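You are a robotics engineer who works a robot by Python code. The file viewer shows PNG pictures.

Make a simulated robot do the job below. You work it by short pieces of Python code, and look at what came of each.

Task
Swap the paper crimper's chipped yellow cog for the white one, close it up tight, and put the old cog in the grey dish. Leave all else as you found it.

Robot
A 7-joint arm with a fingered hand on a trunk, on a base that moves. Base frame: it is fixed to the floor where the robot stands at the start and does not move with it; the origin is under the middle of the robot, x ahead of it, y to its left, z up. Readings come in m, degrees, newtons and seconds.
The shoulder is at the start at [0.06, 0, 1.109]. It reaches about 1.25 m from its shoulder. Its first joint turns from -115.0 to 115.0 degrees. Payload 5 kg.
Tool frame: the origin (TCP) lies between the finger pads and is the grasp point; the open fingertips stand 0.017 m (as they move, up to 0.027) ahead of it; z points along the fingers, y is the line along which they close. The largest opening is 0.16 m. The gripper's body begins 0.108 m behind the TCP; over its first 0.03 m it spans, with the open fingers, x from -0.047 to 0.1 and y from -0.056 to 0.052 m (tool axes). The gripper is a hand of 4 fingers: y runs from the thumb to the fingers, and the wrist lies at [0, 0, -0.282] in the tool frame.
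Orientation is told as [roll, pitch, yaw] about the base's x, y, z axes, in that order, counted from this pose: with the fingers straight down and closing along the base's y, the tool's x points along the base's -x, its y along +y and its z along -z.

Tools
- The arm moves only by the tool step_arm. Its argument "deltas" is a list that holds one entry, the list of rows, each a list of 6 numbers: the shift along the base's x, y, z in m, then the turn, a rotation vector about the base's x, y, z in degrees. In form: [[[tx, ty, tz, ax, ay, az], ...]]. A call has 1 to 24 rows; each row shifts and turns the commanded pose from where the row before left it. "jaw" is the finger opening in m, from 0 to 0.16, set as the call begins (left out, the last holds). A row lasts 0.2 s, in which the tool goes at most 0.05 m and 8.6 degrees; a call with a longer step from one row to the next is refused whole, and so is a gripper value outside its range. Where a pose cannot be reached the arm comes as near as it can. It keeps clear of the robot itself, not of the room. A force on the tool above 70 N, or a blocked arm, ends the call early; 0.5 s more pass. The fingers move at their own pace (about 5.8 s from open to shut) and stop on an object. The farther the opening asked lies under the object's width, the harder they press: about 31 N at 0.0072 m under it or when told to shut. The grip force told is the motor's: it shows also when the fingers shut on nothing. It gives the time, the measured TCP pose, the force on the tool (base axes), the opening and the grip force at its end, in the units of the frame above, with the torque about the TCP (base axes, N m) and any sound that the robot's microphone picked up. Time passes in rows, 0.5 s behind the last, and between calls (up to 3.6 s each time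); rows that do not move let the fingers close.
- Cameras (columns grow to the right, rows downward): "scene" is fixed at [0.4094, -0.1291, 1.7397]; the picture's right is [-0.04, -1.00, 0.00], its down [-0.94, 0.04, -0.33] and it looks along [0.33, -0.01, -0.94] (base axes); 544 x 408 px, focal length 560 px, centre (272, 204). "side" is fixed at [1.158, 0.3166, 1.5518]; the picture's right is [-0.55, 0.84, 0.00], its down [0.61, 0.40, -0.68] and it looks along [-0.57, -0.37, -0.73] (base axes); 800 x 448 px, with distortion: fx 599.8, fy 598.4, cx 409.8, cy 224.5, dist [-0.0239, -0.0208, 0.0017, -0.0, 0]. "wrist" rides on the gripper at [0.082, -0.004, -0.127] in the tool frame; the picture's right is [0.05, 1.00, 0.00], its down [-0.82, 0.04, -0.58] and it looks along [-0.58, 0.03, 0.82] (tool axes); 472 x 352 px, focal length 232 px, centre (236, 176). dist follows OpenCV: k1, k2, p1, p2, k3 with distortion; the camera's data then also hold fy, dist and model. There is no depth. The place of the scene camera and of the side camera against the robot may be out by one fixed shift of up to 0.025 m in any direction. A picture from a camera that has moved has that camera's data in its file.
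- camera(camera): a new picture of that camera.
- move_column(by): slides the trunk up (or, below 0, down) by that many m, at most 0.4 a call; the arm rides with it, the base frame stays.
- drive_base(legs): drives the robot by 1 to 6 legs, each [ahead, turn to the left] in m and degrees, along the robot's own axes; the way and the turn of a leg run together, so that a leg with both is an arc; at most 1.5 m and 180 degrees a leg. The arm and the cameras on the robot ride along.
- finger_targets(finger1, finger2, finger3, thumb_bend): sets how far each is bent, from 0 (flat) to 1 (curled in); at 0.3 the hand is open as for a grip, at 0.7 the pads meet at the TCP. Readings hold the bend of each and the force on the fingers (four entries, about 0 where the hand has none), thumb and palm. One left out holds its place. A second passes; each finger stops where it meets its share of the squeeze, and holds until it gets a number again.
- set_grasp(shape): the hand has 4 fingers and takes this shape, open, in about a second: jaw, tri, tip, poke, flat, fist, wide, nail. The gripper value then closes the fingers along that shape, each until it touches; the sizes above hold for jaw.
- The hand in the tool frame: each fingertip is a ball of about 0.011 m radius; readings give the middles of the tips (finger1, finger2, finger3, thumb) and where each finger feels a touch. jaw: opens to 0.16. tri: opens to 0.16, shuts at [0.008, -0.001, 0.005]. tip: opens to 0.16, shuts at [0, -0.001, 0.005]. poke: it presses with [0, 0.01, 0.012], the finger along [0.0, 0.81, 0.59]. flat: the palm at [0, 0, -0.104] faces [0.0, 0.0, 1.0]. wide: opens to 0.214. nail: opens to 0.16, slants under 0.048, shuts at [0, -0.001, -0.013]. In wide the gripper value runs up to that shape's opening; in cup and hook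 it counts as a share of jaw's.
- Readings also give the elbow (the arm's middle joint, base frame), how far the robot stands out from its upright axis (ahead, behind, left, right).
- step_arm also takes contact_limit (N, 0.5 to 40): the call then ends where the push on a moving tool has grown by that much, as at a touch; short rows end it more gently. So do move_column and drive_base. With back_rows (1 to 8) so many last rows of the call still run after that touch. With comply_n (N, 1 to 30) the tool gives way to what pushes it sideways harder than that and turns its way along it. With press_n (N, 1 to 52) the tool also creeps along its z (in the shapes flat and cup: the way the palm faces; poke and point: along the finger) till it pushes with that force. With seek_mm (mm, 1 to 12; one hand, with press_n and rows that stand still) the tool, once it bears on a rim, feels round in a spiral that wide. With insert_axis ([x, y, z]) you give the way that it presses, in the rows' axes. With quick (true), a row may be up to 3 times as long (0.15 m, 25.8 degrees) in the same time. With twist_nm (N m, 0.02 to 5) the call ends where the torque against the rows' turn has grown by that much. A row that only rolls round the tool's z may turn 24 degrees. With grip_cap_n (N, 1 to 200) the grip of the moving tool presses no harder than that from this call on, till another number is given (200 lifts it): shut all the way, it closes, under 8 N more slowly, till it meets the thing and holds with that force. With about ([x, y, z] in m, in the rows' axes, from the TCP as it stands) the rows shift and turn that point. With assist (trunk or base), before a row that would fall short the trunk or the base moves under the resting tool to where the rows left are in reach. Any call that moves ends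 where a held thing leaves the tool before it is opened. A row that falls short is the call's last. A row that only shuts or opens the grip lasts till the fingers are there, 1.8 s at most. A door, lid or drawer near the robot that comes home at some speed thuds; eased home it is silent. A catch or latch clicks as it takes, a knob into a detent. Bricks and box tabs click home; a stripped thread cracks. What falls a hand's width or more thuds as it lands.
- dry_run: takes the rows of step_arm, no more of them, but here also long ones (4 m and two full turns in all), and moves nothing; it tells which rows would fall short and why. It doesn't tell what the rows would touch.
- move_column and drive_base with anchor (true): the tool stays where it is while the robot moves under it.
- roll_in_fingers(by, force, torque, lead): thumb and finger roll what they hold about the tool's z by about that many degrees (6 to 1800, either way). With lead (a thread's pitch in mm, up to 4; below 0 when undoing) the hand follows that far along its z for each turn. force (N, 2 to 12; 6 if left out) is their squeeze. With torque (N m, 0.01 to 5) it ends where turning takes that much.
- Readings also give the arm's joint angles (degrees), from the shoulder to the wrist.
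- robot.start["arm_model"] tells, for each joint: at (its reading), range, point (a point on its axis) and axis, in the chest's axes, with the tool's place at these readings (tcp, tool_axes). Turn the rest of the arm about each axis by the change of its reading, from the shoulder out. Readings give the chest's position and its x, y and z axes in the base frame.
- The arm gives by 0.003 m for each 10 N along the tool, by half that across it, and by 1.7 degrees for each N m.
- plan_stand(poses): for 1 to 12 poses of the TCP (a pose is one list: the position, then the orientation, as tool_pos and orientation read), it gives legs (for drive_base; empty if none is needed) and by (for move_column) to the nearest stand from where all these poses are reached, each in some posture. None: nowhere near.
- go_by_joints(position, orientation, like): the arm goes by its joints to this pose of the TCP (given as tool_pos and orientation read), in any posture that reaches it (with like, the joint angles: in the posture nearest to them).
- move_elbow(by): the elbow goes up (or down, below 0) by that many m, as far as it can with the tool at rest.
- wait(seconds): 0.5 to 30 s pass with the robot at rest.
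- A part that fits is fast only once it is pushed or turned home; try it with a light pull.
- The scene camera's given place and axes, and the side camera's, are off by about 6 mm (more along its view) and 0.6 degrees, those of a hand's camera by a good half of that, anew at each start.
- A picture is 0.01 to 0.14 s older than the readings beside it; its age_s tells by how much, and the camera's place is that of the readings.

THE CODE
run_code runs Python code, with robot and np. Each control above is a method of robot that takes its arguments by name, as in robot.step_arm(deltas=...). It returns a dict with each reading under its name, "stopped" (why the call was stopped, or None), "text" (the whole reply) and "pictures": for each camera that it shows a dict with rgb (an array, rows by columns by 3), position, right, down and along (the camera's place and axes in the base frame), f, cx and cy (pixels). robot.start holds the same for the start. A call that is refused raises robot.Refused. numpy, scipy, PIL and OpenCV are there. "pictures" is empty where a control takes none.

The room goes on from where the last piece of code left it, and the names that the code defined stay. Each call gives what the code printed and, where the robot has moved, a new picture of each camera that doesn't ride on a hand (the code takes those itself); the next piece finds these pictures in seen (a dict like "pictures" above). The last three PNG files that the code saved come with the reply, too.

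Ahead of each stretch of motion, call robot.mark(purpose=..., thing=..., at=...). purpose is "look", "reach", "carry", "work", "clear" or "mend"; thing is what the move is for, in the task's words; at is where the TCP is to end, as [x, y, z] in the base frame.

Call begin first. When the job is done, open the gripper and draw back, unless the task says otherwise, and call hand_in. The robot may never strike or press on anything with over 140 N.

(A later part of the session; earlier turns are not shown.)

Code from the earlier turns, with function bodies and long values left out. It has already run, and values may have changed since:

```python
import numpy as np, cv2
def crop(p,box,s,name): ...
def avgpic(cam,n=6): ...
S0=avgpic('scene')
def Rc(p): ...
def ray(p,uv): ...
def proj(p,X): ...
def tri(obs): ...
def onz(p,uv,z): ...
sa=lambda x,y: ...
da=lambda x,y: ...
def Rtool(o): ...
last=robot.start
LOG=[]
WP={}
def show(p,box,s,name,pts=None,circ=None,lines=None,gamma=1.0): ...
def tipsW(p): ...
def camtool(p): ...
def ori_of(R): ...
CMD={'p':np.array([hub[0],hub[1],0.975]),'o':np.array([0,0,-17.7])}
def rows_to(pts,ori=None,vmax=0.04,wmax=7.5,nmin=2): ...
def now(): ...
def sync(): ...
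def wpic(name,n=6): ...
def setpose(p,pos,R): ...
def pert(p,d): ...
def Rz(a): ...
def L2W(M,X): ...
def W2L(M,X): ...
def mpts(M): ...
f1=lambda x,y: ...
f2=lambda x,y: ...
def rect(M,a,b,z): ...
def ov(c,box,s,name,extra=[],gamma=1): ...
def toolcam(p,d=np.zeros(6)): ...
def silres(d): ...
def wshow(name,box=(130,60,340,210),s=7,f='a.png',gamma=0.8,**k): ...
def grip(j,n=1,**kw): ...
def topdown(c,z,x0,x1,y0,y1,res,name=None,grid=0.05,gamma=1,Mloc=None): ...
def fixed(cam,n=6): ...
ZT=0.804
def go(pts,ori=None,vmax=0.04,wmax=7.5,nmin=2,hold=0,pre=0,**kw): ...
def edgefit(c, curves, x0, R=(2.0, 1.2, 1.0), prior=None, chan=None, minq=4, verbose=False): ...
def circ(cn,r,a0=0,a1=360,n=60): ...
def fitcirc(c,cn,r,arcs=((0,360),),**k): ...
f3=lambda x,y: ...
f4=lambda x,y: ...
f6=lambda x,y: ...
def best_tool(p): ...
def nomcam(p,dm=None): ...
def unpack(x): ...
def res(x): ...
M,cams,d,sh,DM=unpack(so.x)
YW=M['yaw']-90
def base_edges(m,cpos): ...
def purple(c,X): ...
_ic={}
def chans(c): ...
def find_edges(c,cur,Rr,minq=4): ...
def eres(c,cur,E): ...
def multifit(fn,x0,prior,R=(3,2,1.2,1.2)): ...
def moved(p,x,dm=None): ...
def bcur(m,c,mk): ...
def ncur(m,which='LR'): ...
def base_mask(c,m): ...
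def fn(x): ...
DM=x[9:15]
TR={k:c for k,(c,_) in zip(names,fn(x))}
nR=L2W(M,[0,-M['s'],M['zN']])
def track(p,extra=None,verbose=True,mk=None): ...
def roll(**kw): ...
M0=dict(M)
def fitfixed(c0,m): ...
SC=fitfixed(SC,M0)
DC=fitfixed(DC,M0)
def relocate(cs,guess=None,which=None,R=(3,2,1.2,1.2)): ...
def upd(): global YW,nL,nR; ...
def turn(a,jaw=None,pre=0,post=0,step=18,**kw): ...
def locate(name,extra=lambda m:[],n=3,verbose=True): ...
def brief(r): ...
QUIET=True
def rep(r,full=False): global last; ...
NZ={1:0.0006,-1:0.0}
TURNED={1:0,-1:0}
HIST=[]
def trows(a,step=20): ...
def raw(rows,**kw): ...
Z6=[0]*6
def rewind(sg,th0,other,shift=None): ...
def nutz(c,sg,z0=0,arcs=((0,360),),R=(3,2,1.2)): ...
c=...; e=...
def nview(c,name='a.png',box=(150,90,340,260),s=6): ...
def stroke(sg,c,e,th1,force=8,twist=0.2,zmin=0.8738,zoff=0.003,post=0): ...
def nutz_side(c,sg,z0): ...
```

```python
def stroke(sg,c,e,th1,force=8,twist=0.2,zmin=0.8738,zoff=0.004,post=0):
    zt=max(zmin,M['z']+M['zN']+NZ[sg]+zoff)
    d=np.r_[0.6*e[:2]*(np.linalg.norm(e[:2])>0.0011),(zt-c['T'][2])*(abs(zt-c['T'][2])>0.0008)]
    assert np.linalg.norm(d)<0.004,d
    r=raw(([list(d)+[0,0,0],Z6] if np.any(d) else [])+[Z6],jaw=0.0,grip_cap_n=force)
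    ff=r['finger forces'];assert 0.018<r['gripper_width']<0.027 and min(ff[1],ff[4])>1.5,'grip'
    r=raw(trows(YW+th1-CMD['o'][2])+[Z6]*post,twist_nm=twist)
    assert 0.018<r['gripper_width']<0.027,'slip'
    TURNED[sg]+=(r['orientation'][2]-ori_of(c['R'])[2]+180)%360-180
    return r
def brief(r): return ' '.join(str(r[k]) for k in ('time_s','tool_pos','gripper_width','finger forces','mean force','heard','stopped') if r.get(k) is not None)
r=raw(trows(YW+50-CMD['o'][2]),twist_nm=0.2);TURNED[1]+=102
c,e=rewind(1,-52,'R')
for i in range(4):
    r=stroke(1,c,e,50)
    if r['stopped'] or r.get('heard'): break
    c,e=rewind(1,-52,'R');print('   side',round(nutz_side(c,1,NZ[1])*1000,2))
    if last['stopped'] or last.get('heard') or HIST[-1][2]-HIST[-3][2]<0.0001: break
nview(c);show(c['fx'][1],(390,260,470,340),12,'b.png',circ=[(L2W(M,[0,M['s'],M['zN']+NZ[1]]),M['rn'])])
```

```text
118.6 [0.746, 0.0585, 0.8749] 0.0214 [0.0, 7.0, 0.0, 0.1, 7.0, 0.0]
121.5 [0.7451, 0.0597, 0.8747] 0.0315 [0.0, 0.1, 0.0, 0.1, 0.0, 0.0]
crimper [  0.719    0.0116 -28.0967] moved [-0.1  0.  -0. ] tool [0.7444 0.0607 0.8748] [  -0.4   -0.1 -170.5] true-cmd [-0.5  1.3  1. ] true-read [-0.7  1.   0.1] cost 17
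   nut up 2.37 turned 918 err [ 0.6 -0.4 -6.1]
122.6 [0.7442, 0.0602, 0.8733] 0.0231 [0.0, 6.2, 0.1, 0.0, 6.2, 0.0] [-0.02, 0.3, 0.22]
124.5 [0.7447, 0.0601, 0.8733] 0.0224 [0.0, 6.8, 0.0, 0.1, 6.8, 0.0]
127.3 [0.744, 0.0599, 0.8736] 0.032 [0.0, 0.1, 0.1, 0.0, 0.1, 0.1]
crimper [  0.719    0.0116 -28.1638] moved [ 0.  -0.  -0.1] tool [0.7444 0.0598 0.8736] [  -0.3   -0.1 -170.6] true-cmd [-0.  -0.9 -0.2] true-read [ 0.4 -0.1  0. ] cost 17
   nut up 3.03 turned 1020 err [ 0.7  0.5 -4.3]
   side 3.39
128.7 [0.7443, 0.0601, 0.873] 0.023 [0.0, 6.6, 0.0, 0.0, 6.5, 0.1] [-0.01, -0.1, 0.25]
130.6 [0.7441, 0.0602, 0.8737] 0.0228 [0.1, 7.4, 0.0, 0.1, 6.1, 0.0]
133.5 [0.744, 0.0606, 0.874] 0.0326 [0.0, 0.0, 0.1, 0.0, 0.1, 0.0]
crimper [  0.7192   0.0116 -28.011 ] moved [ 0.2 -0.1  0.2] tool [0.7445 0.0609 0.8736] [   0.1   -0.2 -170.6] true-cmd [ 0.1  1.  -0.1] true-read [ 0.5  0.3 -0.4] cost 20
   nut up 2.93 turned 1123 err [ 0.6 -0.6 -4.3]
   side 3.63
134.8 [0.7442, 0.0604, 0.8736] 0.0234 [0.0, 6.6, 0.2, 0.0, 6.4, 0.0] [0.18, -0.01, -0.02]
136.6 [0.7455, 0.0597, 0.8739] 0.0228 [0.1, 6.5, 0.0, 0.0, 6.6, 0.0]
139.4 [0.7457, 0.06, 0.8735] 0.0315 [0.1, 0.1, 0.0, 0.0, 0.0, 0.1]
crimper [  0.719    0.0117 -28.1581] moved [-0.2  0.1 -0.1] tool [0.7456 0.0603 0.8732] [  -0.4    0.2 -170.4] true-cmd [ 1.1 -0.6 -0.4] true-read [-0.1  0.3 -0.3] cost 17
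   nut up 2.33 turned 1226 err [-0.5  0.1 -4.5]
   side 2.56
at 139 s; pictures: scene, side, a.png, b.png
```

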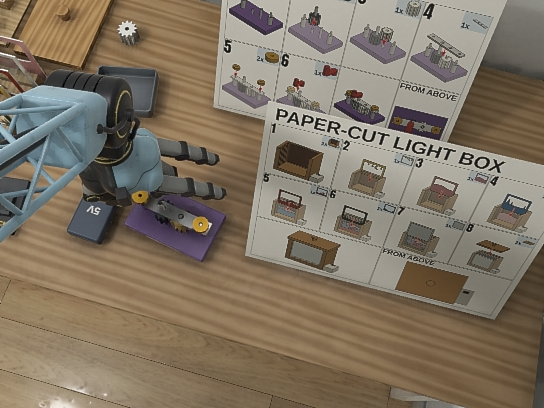

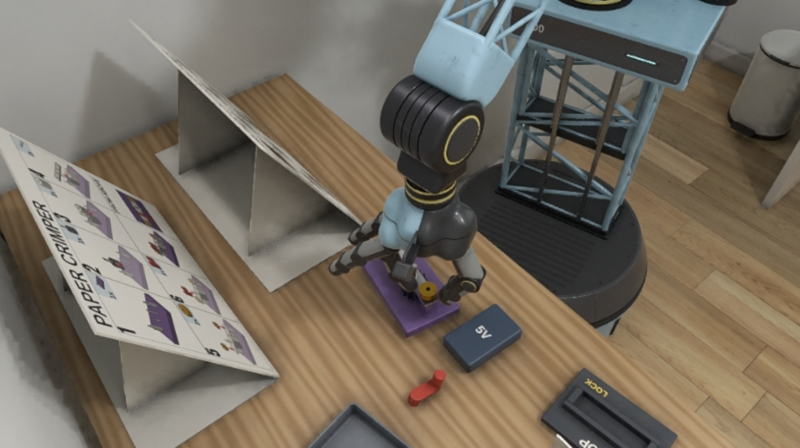

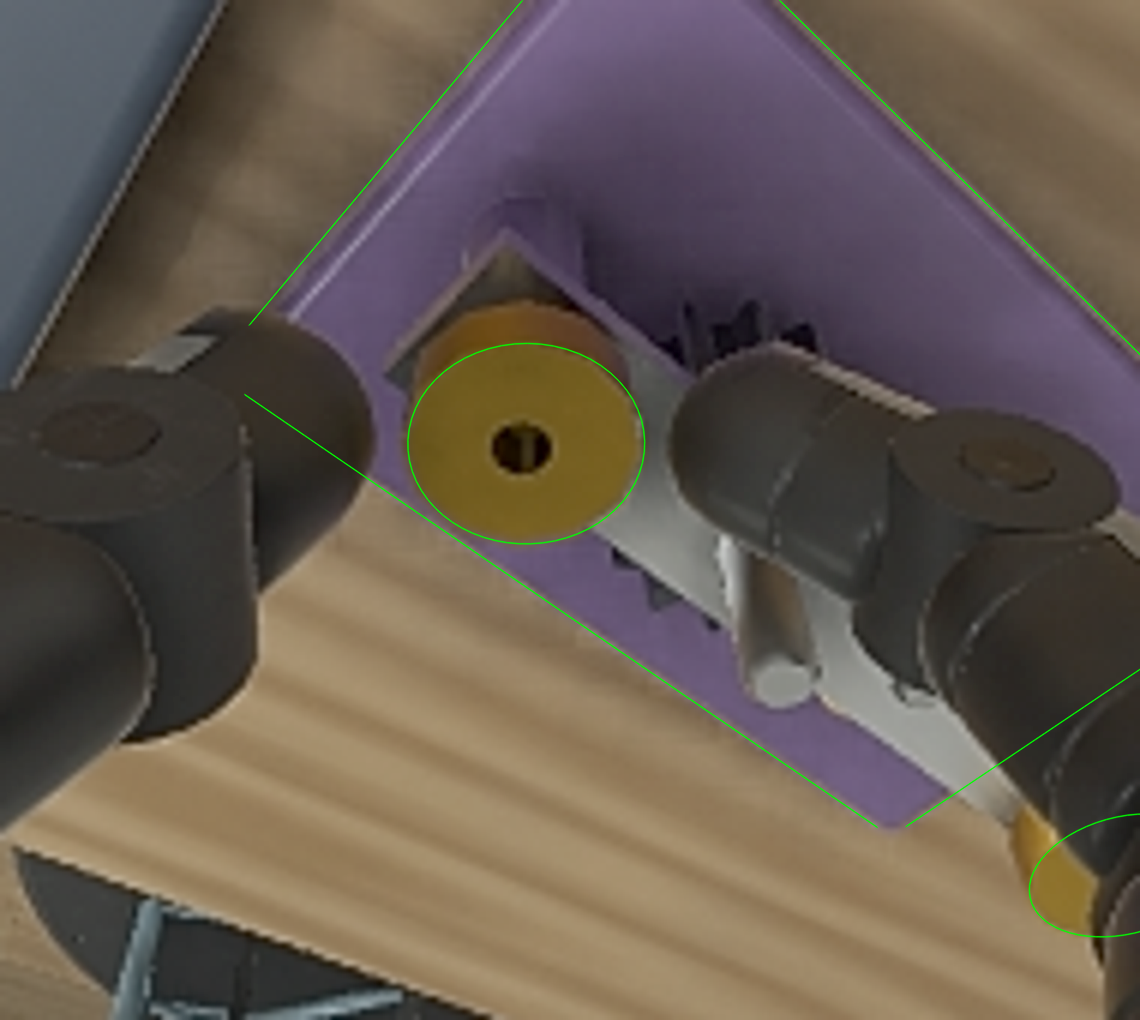

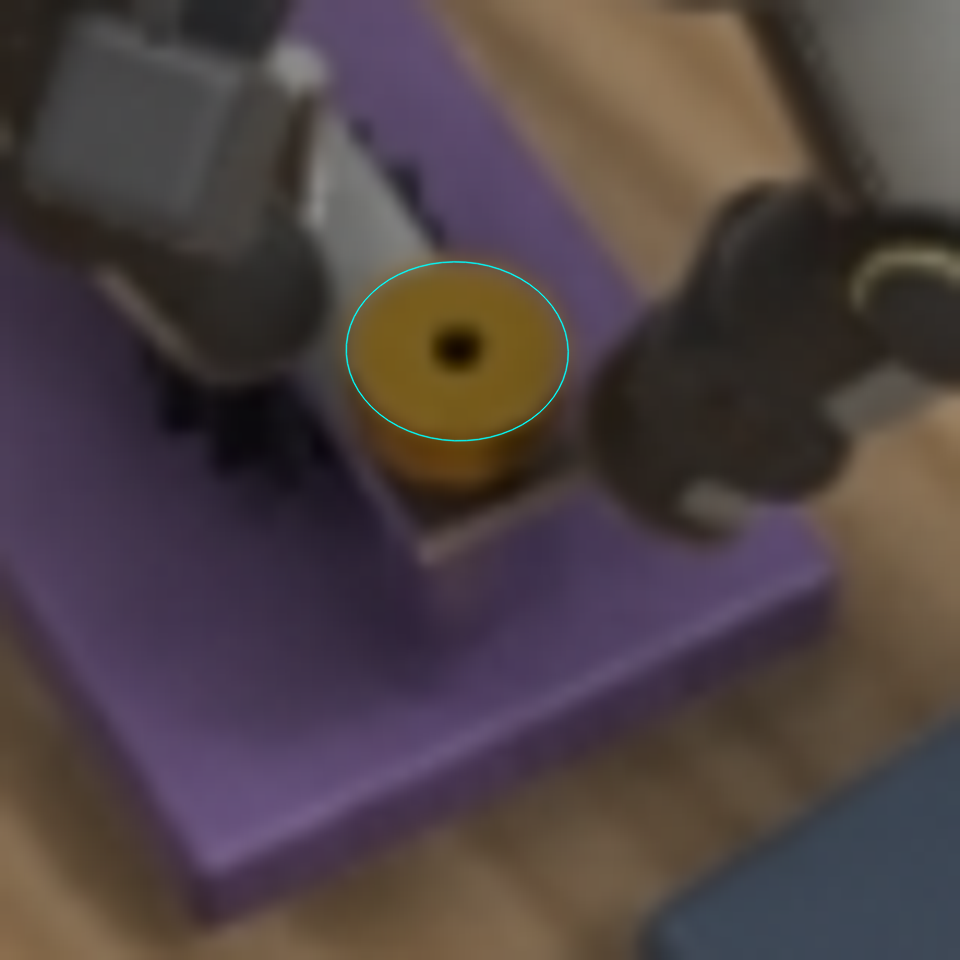

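```python
ct=toolcam(WP['n1'],DM)
def onx(c,uv,x):
    o,d=ray(c,uv);return o+d*(x-o[0])/d[0]
for nm,uv,x in [('thumb kn',(240,622),0.016),('thumb dip',(480,487),0.0135),('f dip',(972,503),0.0115),('f pip',(1140,657),0.013)]: print(nm,onx(ct,np.array(uv)/3,x))
def seg(a,b,r,n=6): return [np.r_[np.array(a)*(1-t)+np.array(b)*t,r] for t in np.linspace(0,1,n)]
HS=np.array(seg([0,-0.031,0.004],[0,-0.044,-0.010],0.014,3)+seg([0,-0.044,-0.010],[0,-0.07,-0.04],0.016)+seg([0,-0.07,-0.04],[0,-0.04,-0.12],0.018)+
  seg([0,0.029,0.006],[0,0.047,-0.004],0.012,3)+seg([0,0.047,-0.004],[0,0.068,-0.036],0.013)+seg([0,0.068,-0.036],[0,0.04,-0.11],0.014)+
  sum([seg([x,0.088,0.007],[x,0.125,-0.015],0.012)+seg([x,0.125,-0.015],[x,0.04,-0.11],0.013,10) for x in (-0.03,0.03)],[])+
  seg([0,0,-0.15],[0,0,-0.3],0.06)+[[0.09,0,-0.135,0.02]])
def boxd(P,c,h,yaw):
    q=np.abs((P-c)@Rz(yaw))-h;return np.linalg.norm(np.maximum(q,0),axis=1)+np.minimum(q.max(1),0)
def obstacles():
    o={'base':(L2W(M,[0,0,-0.007]),[0.045,0.075,0.007],M['yaw']),'works':(L2W(M,[0,0,0.025]),[0.016,0.069,0.025],M['yaw']),'shaft':(L2W(M,[0,0.017,0.05]),[0.004,0.004,0.012],M['yaw']),
    'dish':([0.968,0.107,ZT+0.016],[0.042,0.055,0.016],-6),'battery':([0.738,0.147,ZT+0.01],[0.05,0.032,0.01],-23),'crank':([0.846,0.123,ZT+0.015],[0.03,0.009,0.015],-19),
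    'card1':(L2W(M0,[0.09,-0.128-0.2,0.12]),[0.11,0.2,0.135],-17.8),'rack':([0.97,0.36,ZT+0.07],[0.09,0.08,0.07],-20),'lid':([1.12,0.235,ZT+0.005],[0.08,0.07,0.005],-18)}
    for k in range(6): o['card2_%d'%k]=(L2W(M0,[0.245+0.1+k*0.025,0.002-0.2,-0.014+0.022+k*0.044]),[0.1,0.2,0.022],-17.8)
    o.update(EXTRA);return o
EXTRA={}
def clear(pos,ori,skip=()):
    P=np.array(pos)+HS[:,:3]@Rtool(ori).T
    d={k:round(float((boxd(P,np.array(c),np.array(h),y)-HS[:,3]).min())*1000) for k,(c,h,y) in obstacles().items() if k not in skip}
    return sorted(d.items(),key=lambda a:a[1])[:3]
def l0(x,y): return L2W(M0,[x,y,0])[:2]
for X,Y,yw in [(0.125,0.055,-108),(0.13,0.06,-112),(0.11,-0.01,-118),(0.105,-0.02,-118),(0.11,0.0,-125),(0.175,0.055,-108),(0.19,0.055,-108),(0.25,0.06,-104)]:
    print(X,Y,l0(X,Y),yw,clear([*l0(X,Y),ZT+0.017],[0,0,yw]))
q=dict(SC);q['rgb']=S0['rgb']
show(q,(0,0,330,290),4,'a.png',lines=[np.array(cc)+np.array([[1,1,-1],[1,-1,-1],[-1,-1,-1],[-1,1,-1],[1,1,-1]])*h@Rz(y).T for cc,h,y in obstacles().values()])
```

```text
thumb kn [ 0.016  -0.0625 -0.0566]
thumb dip [ 0.0135 -0.0423 -0.0184]
f dip [ 0.0115  0.0477 -0.0135]
f pip [ 0.013   0.0582 -0.0542]
0.125 0.055 [0.8402 0.0303] -108 [('works', -5), ('base', 1), ('card2_0', 10)]
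0.13 0.06 [0.8465 0.0335] -112 [('works', -1), ('base', 3), ('card2_0', 6)]
0.11 -0.01 [ 0.806 -0.027] -118 [('works', -9), ('card2_0', -6), ('base', -1)]
0.105 -0.02 [ 0.7982 -0.035 ] -118 [('works', -12), ('base', -3), ('card2_0', -1)]
0.11 0.0 [ 0.8091 -0.0175] -125 [('works', -10), ('card2_0', -6), ('base', -2)]
0.175 0.055 [0.8878 0.015 ] -108 [('card2_0', 10), ('card2_1', 10), ('dish', 22)]
0.19 0.055 [0.9021 0.0104] -108 [('card2_0', 10), ('card2_1', 10), ('card2_2', 19)]
0.25 0.06 [ 0.9607 -0.0032] -104 [('card2_2', 18), ('card2_1', 20), ('card2_0', 22)]
at 139 s; pictures: a.png
```

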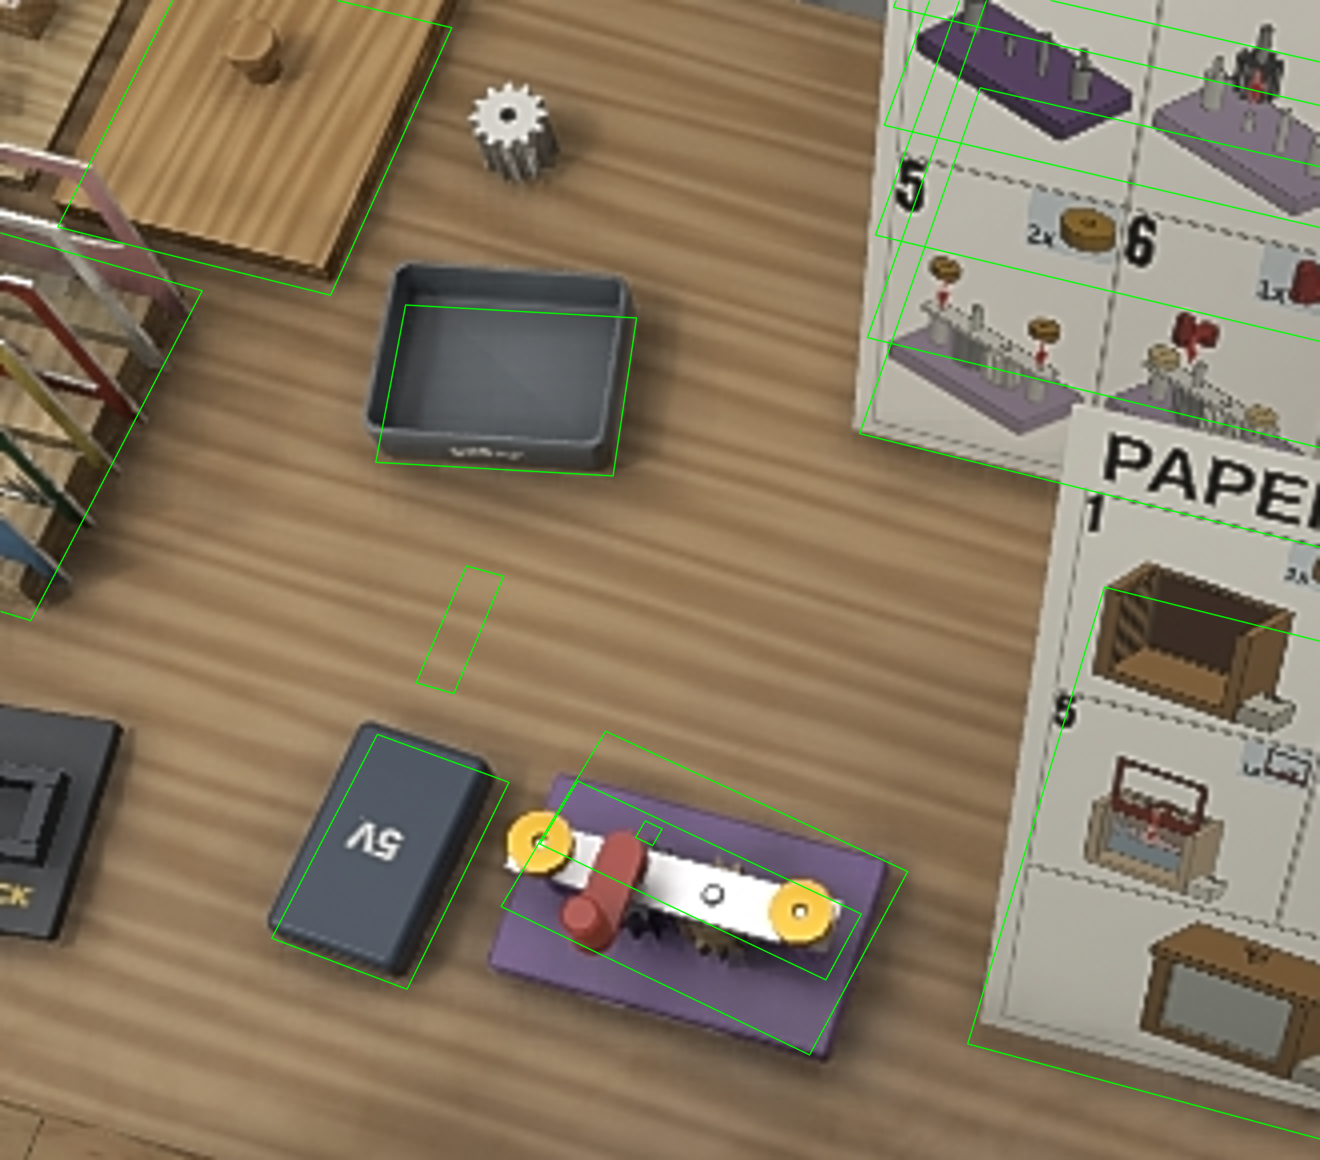

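```python
HS=np.array(seg([0,-0.031,0.004],[0,-0.042,-0.018],0.014,3)+seg([0,-0.042,-0.018],[0,-0.0625,-0.0566],0.016)+seg([0,-0.0625,-0.0566],[0,-0.04,-0.12],0.018)+
  seg([0,0.029,0.006],[0,0.047,-0.0135],0.012,3)+seg([0,0.047,-0.0135],[0,0.058,-0.054],0.013)+seg([0,0.058,-0.054],[0,0.04,-0.11],0.014)+
  sum([seg([x,0.088,0.007],[x,0.125,-0.015],0.012)+seg([x,0.125,-0.015],[x,0.04,-0.11],0.013,10) for x in (-0.03,0.03)],[])+
  seg([0,0,-0.15],[0,0,-0.3],0.06)+[[0.09,0,-0.135,0.02]])
for P_,yw in [((0.825,0.21),-95),((0.82,0.215),-100),((0.81,0.215),-105),(l0(0.14,0.06),-106),(l0(0.205,0.06),-106)]: print(P_,yw,clear([*P_,ZT+0.017],[0,0,yw]))
QUIET=False
r=stroke(1,c,e,18,force=9,zoff=0.005)
cg=locate('nLg',lambda m:ncur(m,'R'));NLG=(cg['T'].copy(),nutz(cg,1,NZ[1]));print(NLG)
go(CMD['p']+[0,0,0.003],vmax=0.001,contact_limit=3,hold=2)
c=locate('nLl',lambda m:ncur(m,'R'));print(nutz(c,1,NZ[1]+0.003));nview(c)
```

```text
(0.825, 0.21) -95 [('dish', -8), ('rack', 12), ('battery', 33)]
(0.82, 0.215) -100 [('dish', -13), ('rack', 8), ('battery', 39)]
(0.81, 0.215) -105 [('dish', -5), ('rack', 11), ('crank', 30)]
[0.856  0.0305] -106 [('dish', 7), ('base', 18), ('works', 18)]
[0.9179 0.0106] -106 [('card2_1', 17), ('card2_0', 19), ('card2_2', 20)]
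time_s: 140.8 | tool_pos: [0.7463, 0.0603, 0.8725] | orientation: [-0.1, 0.2, -170.0] | contact_force: [-0.5, -0.8, 0.4] | mean force: [-0.09, -0.4, 0.43] | ft_torque: [-0.02, -0.01, 0.02] | gripper_width: 0.0221 | grip_force: 9.4 | finger forces: [0.1, 8.2, 0.0, 0.0, 7.7, 0.1] | fingertips: [[0.0297, 0.1111, -0.0036], [0.0002, 0.0207, 0.0058], [-0.0298, 0.1117, -0.0042], [-0.0003, -0.024, 0.0044]] | touch: [-, [-0.0004, 0.0128, 0.0061], -, [-0.0011, -0.0128, 0.0039]]
time_s: 142.3 | tool_pos: [0.7451, 0.0588, 0.8737] | orientation: [-0.1, 0.0, -100.4] | contact_force: [0.7, 0.7, -0.5] | ft_torque: [0.02, -0.01, 0.01] | gripper_width: 0.0221 | grip_force: 9.2 | finger forces: [0.0, 8.3, 0.0, 0.1, 8.2, 0.0] | fingertips: [[0.0309, 0.0951, 0.0045], [0.0002, 0.0207, 0.0058], [-0.0302, 0.0978, 0.0045], [-0.0003, -0.023, 0.0039]] | touch: [-, [-0.0002, 0.0128, 0.0059], -, [-0.0007, -0.0128, 0.0047]]
crimper [  0.719    0.0115 -28.0231] moved [-0.  -0.2  0.1] tool [0.7454 0.0597 0.8736] [  -0.    -0.1 -100.4] true-cmd [-0.1 -0.6  0.4] true-read [ 0.3  0.9 -0.1] cost 20
(array([0.7454, 0.0597, 0.8736]), array([ 0.0047, -0.    ]))
time_s: 144.1 | tool_pos: [0.7446, 0.0584, 0.8766] | orientation: [0.2, 0.0, -100.3] | contact_force: [0.3, -0.5, 0.1] | mean force: [0.12, 0.15, -0.14] | ft_torque: [-0.01, 0.02, -0.01] | gripper_width: 0.0221 | grip_force: 9.2 | finger forces: [0.1, 8.0, 0.0, 0.0, 8.0, 0.0] | fingertips: [[0.0309, 0.0951, 0.0045], [0.0002, 0.0207, 0.0058], [-0.0302, 0.0978, 0.0045], [-0.0003, -0.023, 0.0039]] | touch: [-, [-0.0014, 0.0132, 0.0058], -, [-0.0004, -0.0129, 0.0044]]
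  cmd [0.7456 0.0603 0.8762] [   0.        0.     -100.1581] cam [0.7458 0.0604 0.8793] [   0.09   -0.11 -100.27]
crimper [  0.7191   0.0117 -28.0839] moved [ 0.1  0.2 -0.1] tool [0.7451 0.0595 0.8767] [   0.1   -0.  -100.3] true-cmd [-0.5 -0.8  0.6] true-read [0.5 1.1 0.1] cost 20
[ 0.009  -0.0005]
at 144 s; pictures: scene, side, a.png
```

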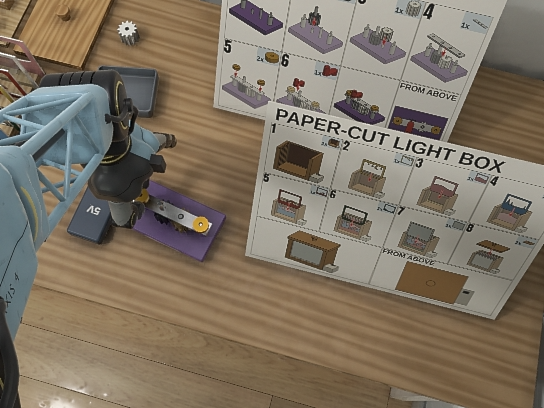

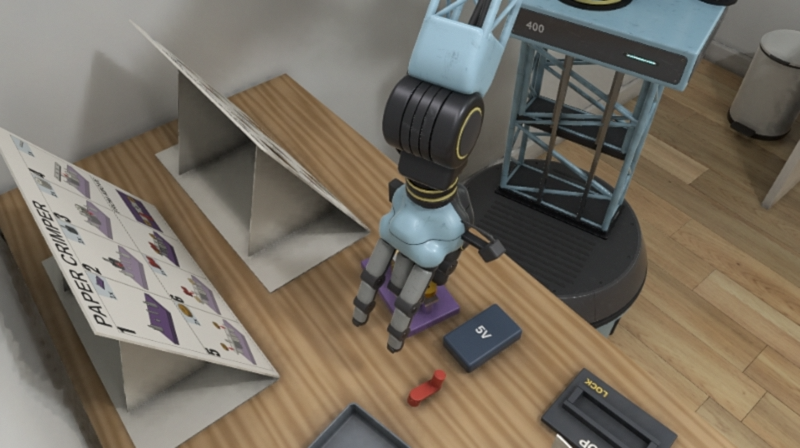

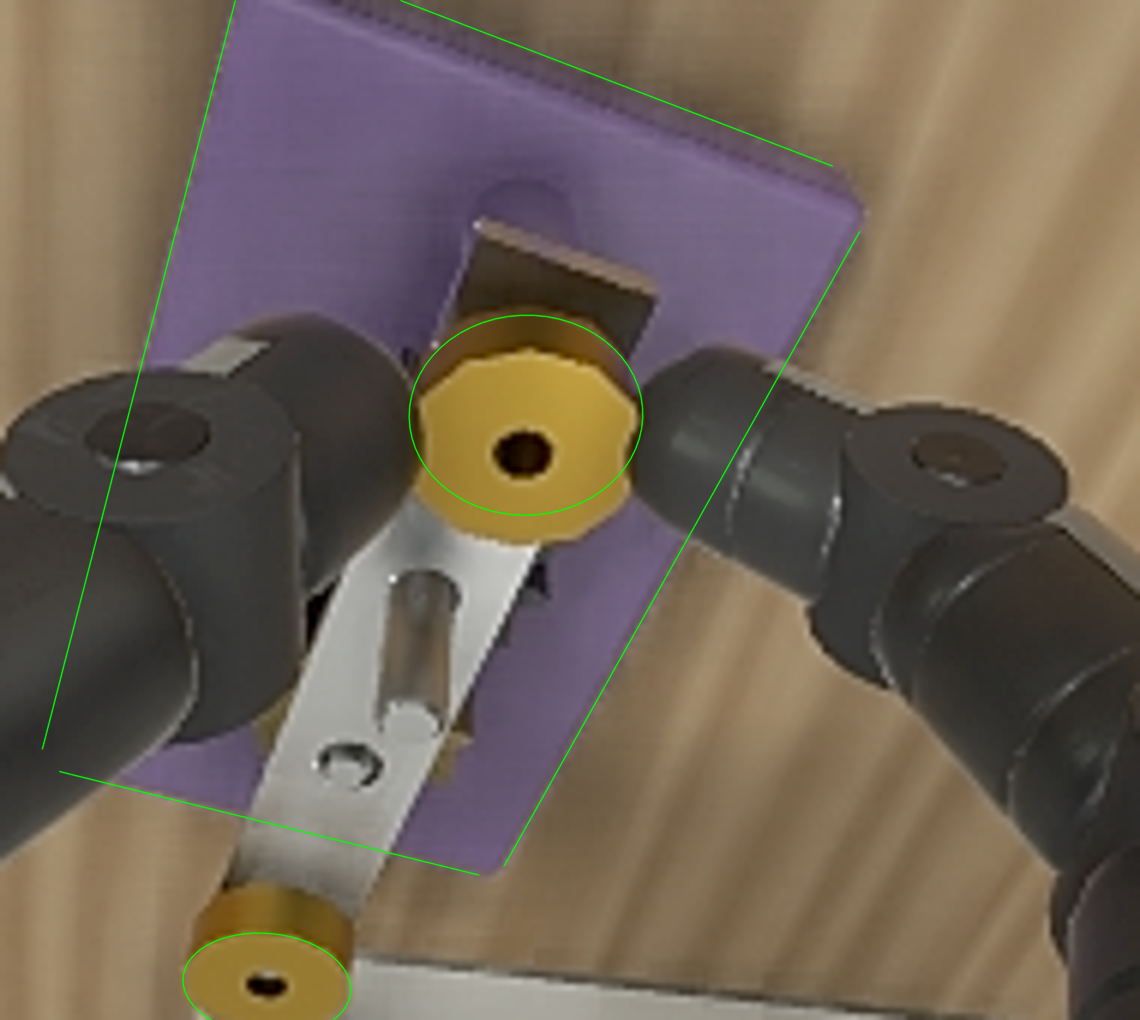

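```python
cand=[]
for x in np.arange(0.78,1.02,0.01):
  for y in np.arange(-0.06,0.27,0.01):
    for yw in (-120,-110,-100,-90,-80,-70):
        cl=clear([x,y,ZT+0.017],[0,0,yw])
        if cl[0][1]>=12: cand.append((cl[0][1],round(x,2),round(y,2),yw,cl[0][0]))
for a in sorted(cand,reverse=True)[:70]:print(a[0],float(a[1]),float(a[2]),a[3],a[4],end=' ; ')
```

```text
36 0.78 0.26 -110 rack ; 32 0.78 0.25 -110 rack ; 30 1.01 0.01 -70 card2_3 ; 30 1.01 0.01 -80 card2_3 ; 30 0.78 0.24 -110 rack ; 29 1.0 0.01 -80 dish ; 28 0.99 0.01 -90 dish ; 28 0.78 0.24 -100 dish ; 27 1.0 0.01 -90 dish ; 27 0.79 0.26 -110 rack ; 26 1.01 0.02 -70 dish ; 26 1.01 0.01 -90 dish ; 26 0.98 0.01 -90 dish ; 26 0.97 0.01 -90 dish ; 26 0.95 0.0 -90 dish ; 26 0.78 0.23 -110 crank ; 25 0.96 0.01 -90 dish ; 25 0.95 0.01 -100 dish ; 25 0.94 0.01 -100 dish ; 24 1.0 0.01 -70 dish ; 24 0.99 0.01 -80 dish ; 24 0.96 0.0 -80 card2_2 ; 24 0.96 0.0 -90 card2_2 ; 24 0.96 0.0 -100 card2_2 ; 24 0.78 0.25 -100 rack ; 23 0.96 0.01 -100 dish ; 23 0.95 0.01 -90 dish ; 23 0.79 0.25 -110 rack ; 23 0.78 0.23 -90 rack ; 23 0.78 0.23 -100 dish ; 22 1.01 0.02 -80 dish ; 22 1.0 0.02 -80 dish ; 22 0.97 0.01 -100 dish ; 22 0.97 0.0 -80 card2_2 ; 22 0.97 0.0 -90 card2_2 ; 22 0.97 0.0 -100 card2_2 ; 22 0.95 0.0 -100 card2_2 ; 22 0.78 0.22 -90 battery ; 21 0.99 0.0 -70 card2_2 ; 21 0.99 0.0 -80 card2_2 ; 21 0.99 0.0 -90 card2_2 ; 21 0.99 0.0 -100 card2_2 ; 21 0.99 0.0 -110 card2_2 ; 21 0.98 0.01 -80 dish ; 21 0.98 0.01 -100 dish ; 21 0.98 0.0 -70 card2_2 ; 21 0.98 0.0 -80 card2_2 ; 21 0.98 0.0 -90 card2_2 ; 21 0.98 0.0 -100 card2_2 ; 21 0.79 0.25 -100 rack ; 21 0.78 0.26 -120 rack ; 21 0.78 0.22 -100 dish ; 20 1.01 0.0 -70 card2_3 ; 20 1.01 0.0 -80 card2_3 ; 20 1.01 0.0 -90 card2_3 ; 20 1.01 0.0 -100 card2_3 ; 20 1.01 0.0 -110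 card2_3 ; 20 1.0 0.0 -70 card2_3 ; 20 1.0 0.0 -80 card2_3 ; 20 1.0 0.0 -90 card2_3 ; 20 1.0 0.0 -100 card2_3 ; 20 1.0 0.0 -110 card2_3 ; 20 0.99 0.01 -100 dish ; 20 0.97 0.0 -70 dish ; 20 0.94 0.0 -100 card2_2 ; 20 0.79 0.24 -100 dish ; 20 0.79 0.24 -110 rack ; 20 0.79 0.23 -90 rack ; 20 0.79 0.22 -110 dish ; 20 0.78 0.21 -100 dish ;
at 144 s; pictures: none, as the robot has not moved
```

```python
NLP=np.array([0.79,0.22])
robot.mark(purpose='carry',thing='left thumb nut',at=[*NLP,ZT+0.018])
go([CMD['p']+[0,0,0.03],[*NLP,0.885],[*NLP,ZT+0.025]],[0,0,-100],vmax=0.03)
go([*NLP,ZT+0.016],vmax=0.002,contact_limit=2)
p=wpic('nLp0',3)
robot.mark(purpose='clear',thing='left thumb nut',at=[*NLP,0.9])
go(CMD['p']+[0,0,0.0008],jaw=0.038,hold=2)
p=wpic('nLp');show(p,(150,90,340,260),6,'a.png',gamma=0.8)
```

```text
time_s: 146.8 | tool_pos: [0.7888, 0.2205, 0.8307] | orientation: [0.2, -0.1, -100.3] | contact_force: [0.2, -0.4, 0.0] | ft_torque: [0.02, 0.03, 0.02] | gripper_width: 0.022 | grip_force: 3.7 | finger forces: [0.0, 3.8, 0.0, 0.1, 3.7, 0.0] | fingertips: [[0.0296, 0.1047, -0.0009], [0.0002, 0.0207, 0.0058], [-0.0298, 0.1052, -0.0008], [-0.0006, -0.0244, 0.0038]] | touch: [-, [-0.0018, 0.012, 0.0059], -, [-0.0018, -0.0135, 0.0054]]
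  cmd [0.79  0.22  0.829] [   0.    0. -100.] cam [0.7886 0.2219 0.8324] [   0.06   -0.22 -100.21]
time_s: 148.4 | tool_pos: [0.7898, 0.2194, 0.8213] | orientation: [0.2, 0.0, -100.3] | contact_force: [-0.3, 0.3, -0.7] | ft_torque: [0.0, 0.01, 0.0] | gripper_width: 0.022 | grip_force: 4.2 | finger forces: [0.0, 3.6, 0.1, 0.1, 3.7, 0.0] | fingertips: [[0.0296, 0.1047, -0.0009], [0.0002, 0.0207, 0.0058], [-0.0305, 0.105, -0.0001], [-0.0006, -0.0244, 0.0038]] | touch: [-, [-0.0021, 0.0123, 0.0064], -, [-0.0021, -0.0133, 0.0054]]
  cmd [0.79 0.22 0.82] [   0.    0. -100.] cam [0.7886 0.2207 0.8232] [   0.17   -0.09 -100.3 ]
time_s: 150.4 | tool_pos: [0.7902, 0.2197, 0.8217] | orientation: [0.2, 0.0, -100.3] | contact_force: [0.9, 0.4, 0.4] | mean force: [0.16, 0.28, -0.15] | ft_torque: [0.01, 0.01, -0.02] | gripper_width: 0.0373 | grip_force: 0.0 | finger forces: [0.0, 0.1, 0.0, 0.0, 0.1, 0.0] | fingertips: [[0.0296, 0.1261, -0.0147], [-0.0004, 0.0296, 0.0066], [-0.03, 0.1232, -0.0151], [-0.0003, -0.0324, 0.004]]
  cmd [0.79   0.22   0.8208] [   0.    0. -100.] cam [0.789  0.2211 0.8236] [   0.17   -0.1  -100.31]
at 150 s; pictures: scene, side, a.png
```

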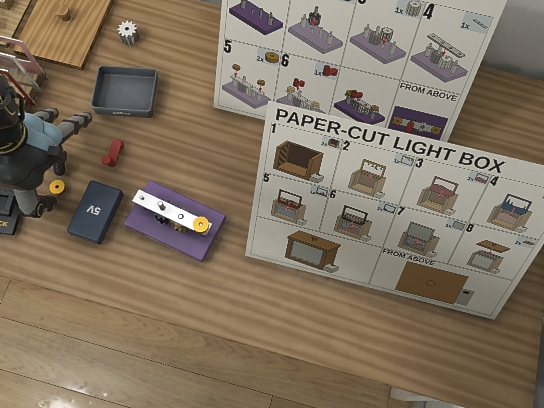

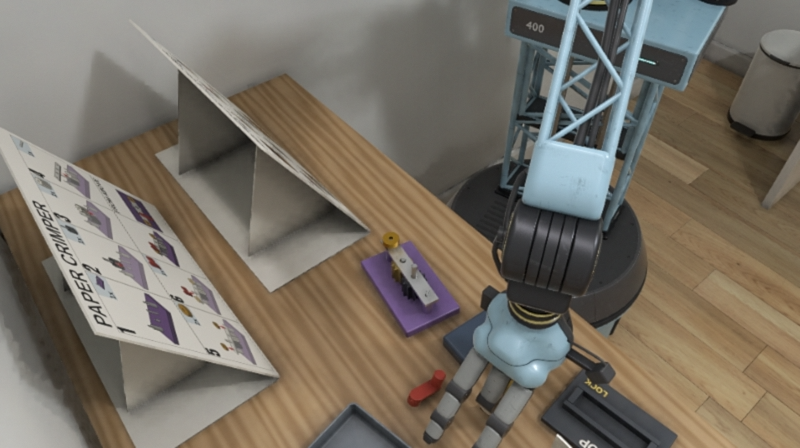

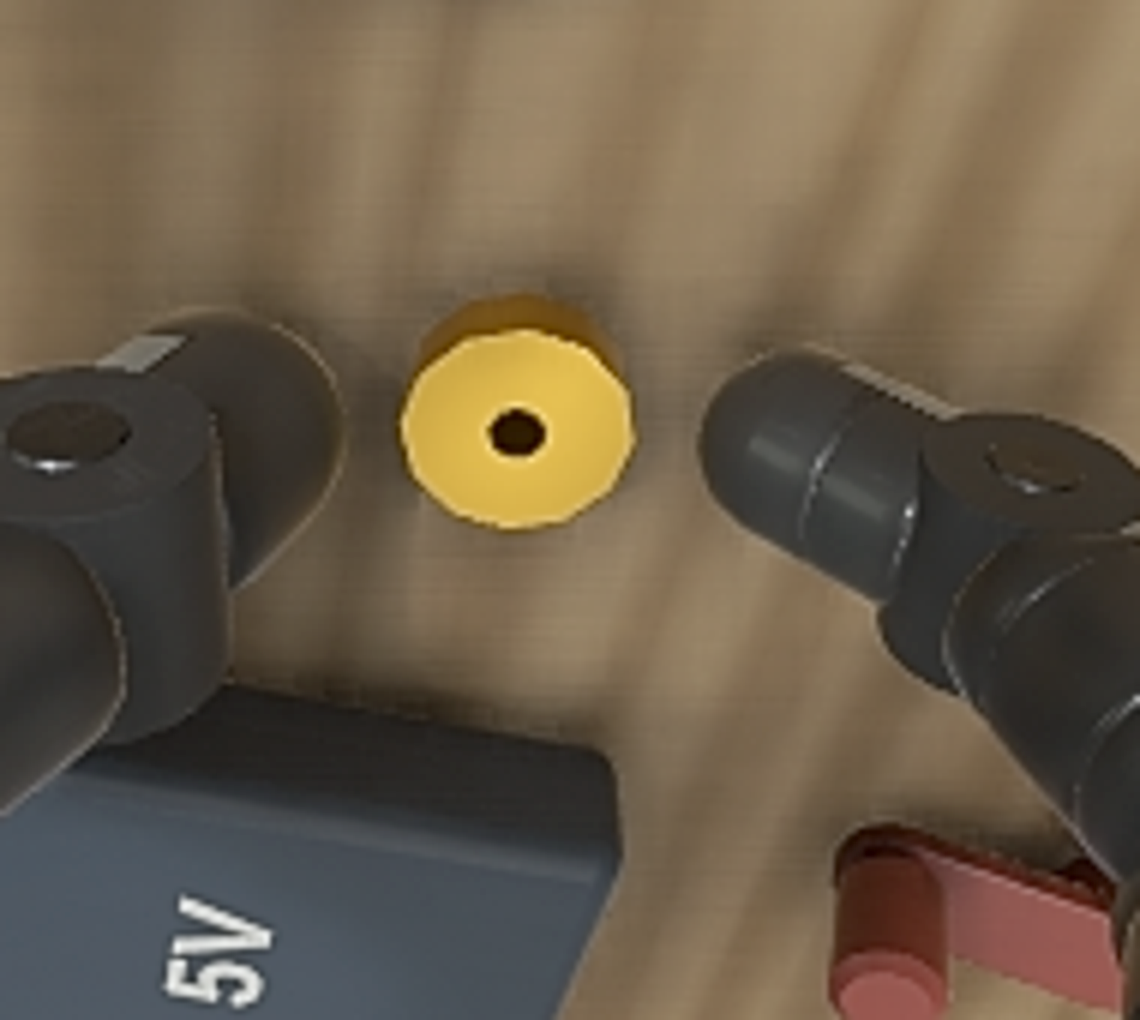

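```python
print([(r['gripper_width'],r['bend']) for r in LOG[-9:]])
CE0=onz(SC,(614/2.5,638/2.5),ZT+0.001)
o,d=ray(SC,(672/2.5,253/2.5));n=Rz(-17.8)[:,1];CE1=o+d*((CE0-o)@n)/(d@n);print(CE0,CE1,proj(DC,CE1),proj(TR['n1'],[CE0,(CE0+CE1)/2])*3)
def cardd(pos,ori):
    P=np.array(pos)+HS[:,:3]@Rtool(ori).T;u=(CE1-CE0);L=np.linalg.norm(u);u=u/L
    a=np.clip((P-CE0)@u,0,L);b=np.clip((P-CE0)@-n,0,0.4)
    dd=np.linalg.norm(P-(CE0+a[:,None]*u-b[:,None]*n),axis=1)-HS[:,3];return round(dd.min()*1000),int(dd.argmin())
print(len(HS))
for yw in (-140,-130,-120,-110,-90,-60,-30,0,30,50,70): print(yw,cardd([*nR[:2],0.872],[0,0,yw]))
robot.mark(purpose='reach',thing='right thumb nut',at=list(nR))
go([[*NLP,0.915],[*nR[:2],0.925],[*nR[:2],0.893]],[0,0,-120],jaw=0.036,hold=2)
c=locate('r1',lambda m:ncur(m,'R'),n=6);print(nR-c['T'],last['joint angles']);NZ[1]=0;nview(c,box=(140,0,350,220))
show(c['fx'][1],(350,220,480,350),8,'b.png')
```

```text
[(0.0234, [0.11, 0.65, 0.12, 0.64]), (0.0228, [0.25, 0.65, 0.27, 0.64]), (0.0315, [0.02, 0.62, 0.02, 0.62]), (0.0221, [0.13, 0.65, 0.13, 0.64]), (0.0221, [0.27, 0.65, 0.24, 0.64]), (0.0221, [0.27, 0.65, 0.24, 0.64]), (0.022, [0.19, 0.65, 0.19, 0.64]), (0.022, [0.19, 0.65, 0.19, 0.64]), (0.0373, [0.02, 0.6, 0.02, 0.6])]
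[ 0.6552 -0.1061  0.805 ] [ 0.7957 -0.1512  1.0701] [262.307  143.4223] [[ 672.1642  696.1391]
 [ 875.2836 1003.6715]]
69
-140 (-7, 40)
-130 (7, 41)
-120 (20, 41)
-110 (32, 42)
-90 (54, 44)
-60 (51, 0)
-30 (35, 3)
0 (17, 9)
30 (18, 9)
50 (36, 9)
70 (57, 10)
time_s: 153.5 | tool_pos: [0.6938, -0.0364, 0.892] | orientation: [-0.2, -0.2, -120.0] | contact_force: [-0.2, -0.7, 0.9] | mean force: [0.07, 0.58, 0.04] | ft_torque: [-0.02, -0.01, 0.02] | gripper_width: 0.0358 | grip_force: 0.2 | finger forces: [0.0, 0.0, 0.1, 0.0, 0.0, 0.1] | fingertips: [[0.0296, 0.1261, -0.0147], [-0.0004, 0.0296, 0.0066], [-0.03, 0.1232, -0.0151], [0.0005, -0.0307, 0.0028]]
  cmd [ 0.6931 -0.037   0.893 ] [   0.    0. -120.] cam [ 0.6943 -0.0356  0.8938] [  -0.11   -0.17 -120.05]
crimper [  0.7191   0.0115 -28.076 ] moved [ 0.  -0.2  0. ] tool [ 0.693  -0.0367  0.8933] [  -0.2   -0.2 -120. ] true-cmd [-0.1  0.2  0.3] true-read [-0.8 -0.3  1.3] cost 15
[ 0.0001 -0.0005 -0.027 ] [-3.5, 33.5, -8.8, 107.4, 7.5, 39.8, 20.4]
at 153 s; pictures: scene, side, a.png, b.png
```

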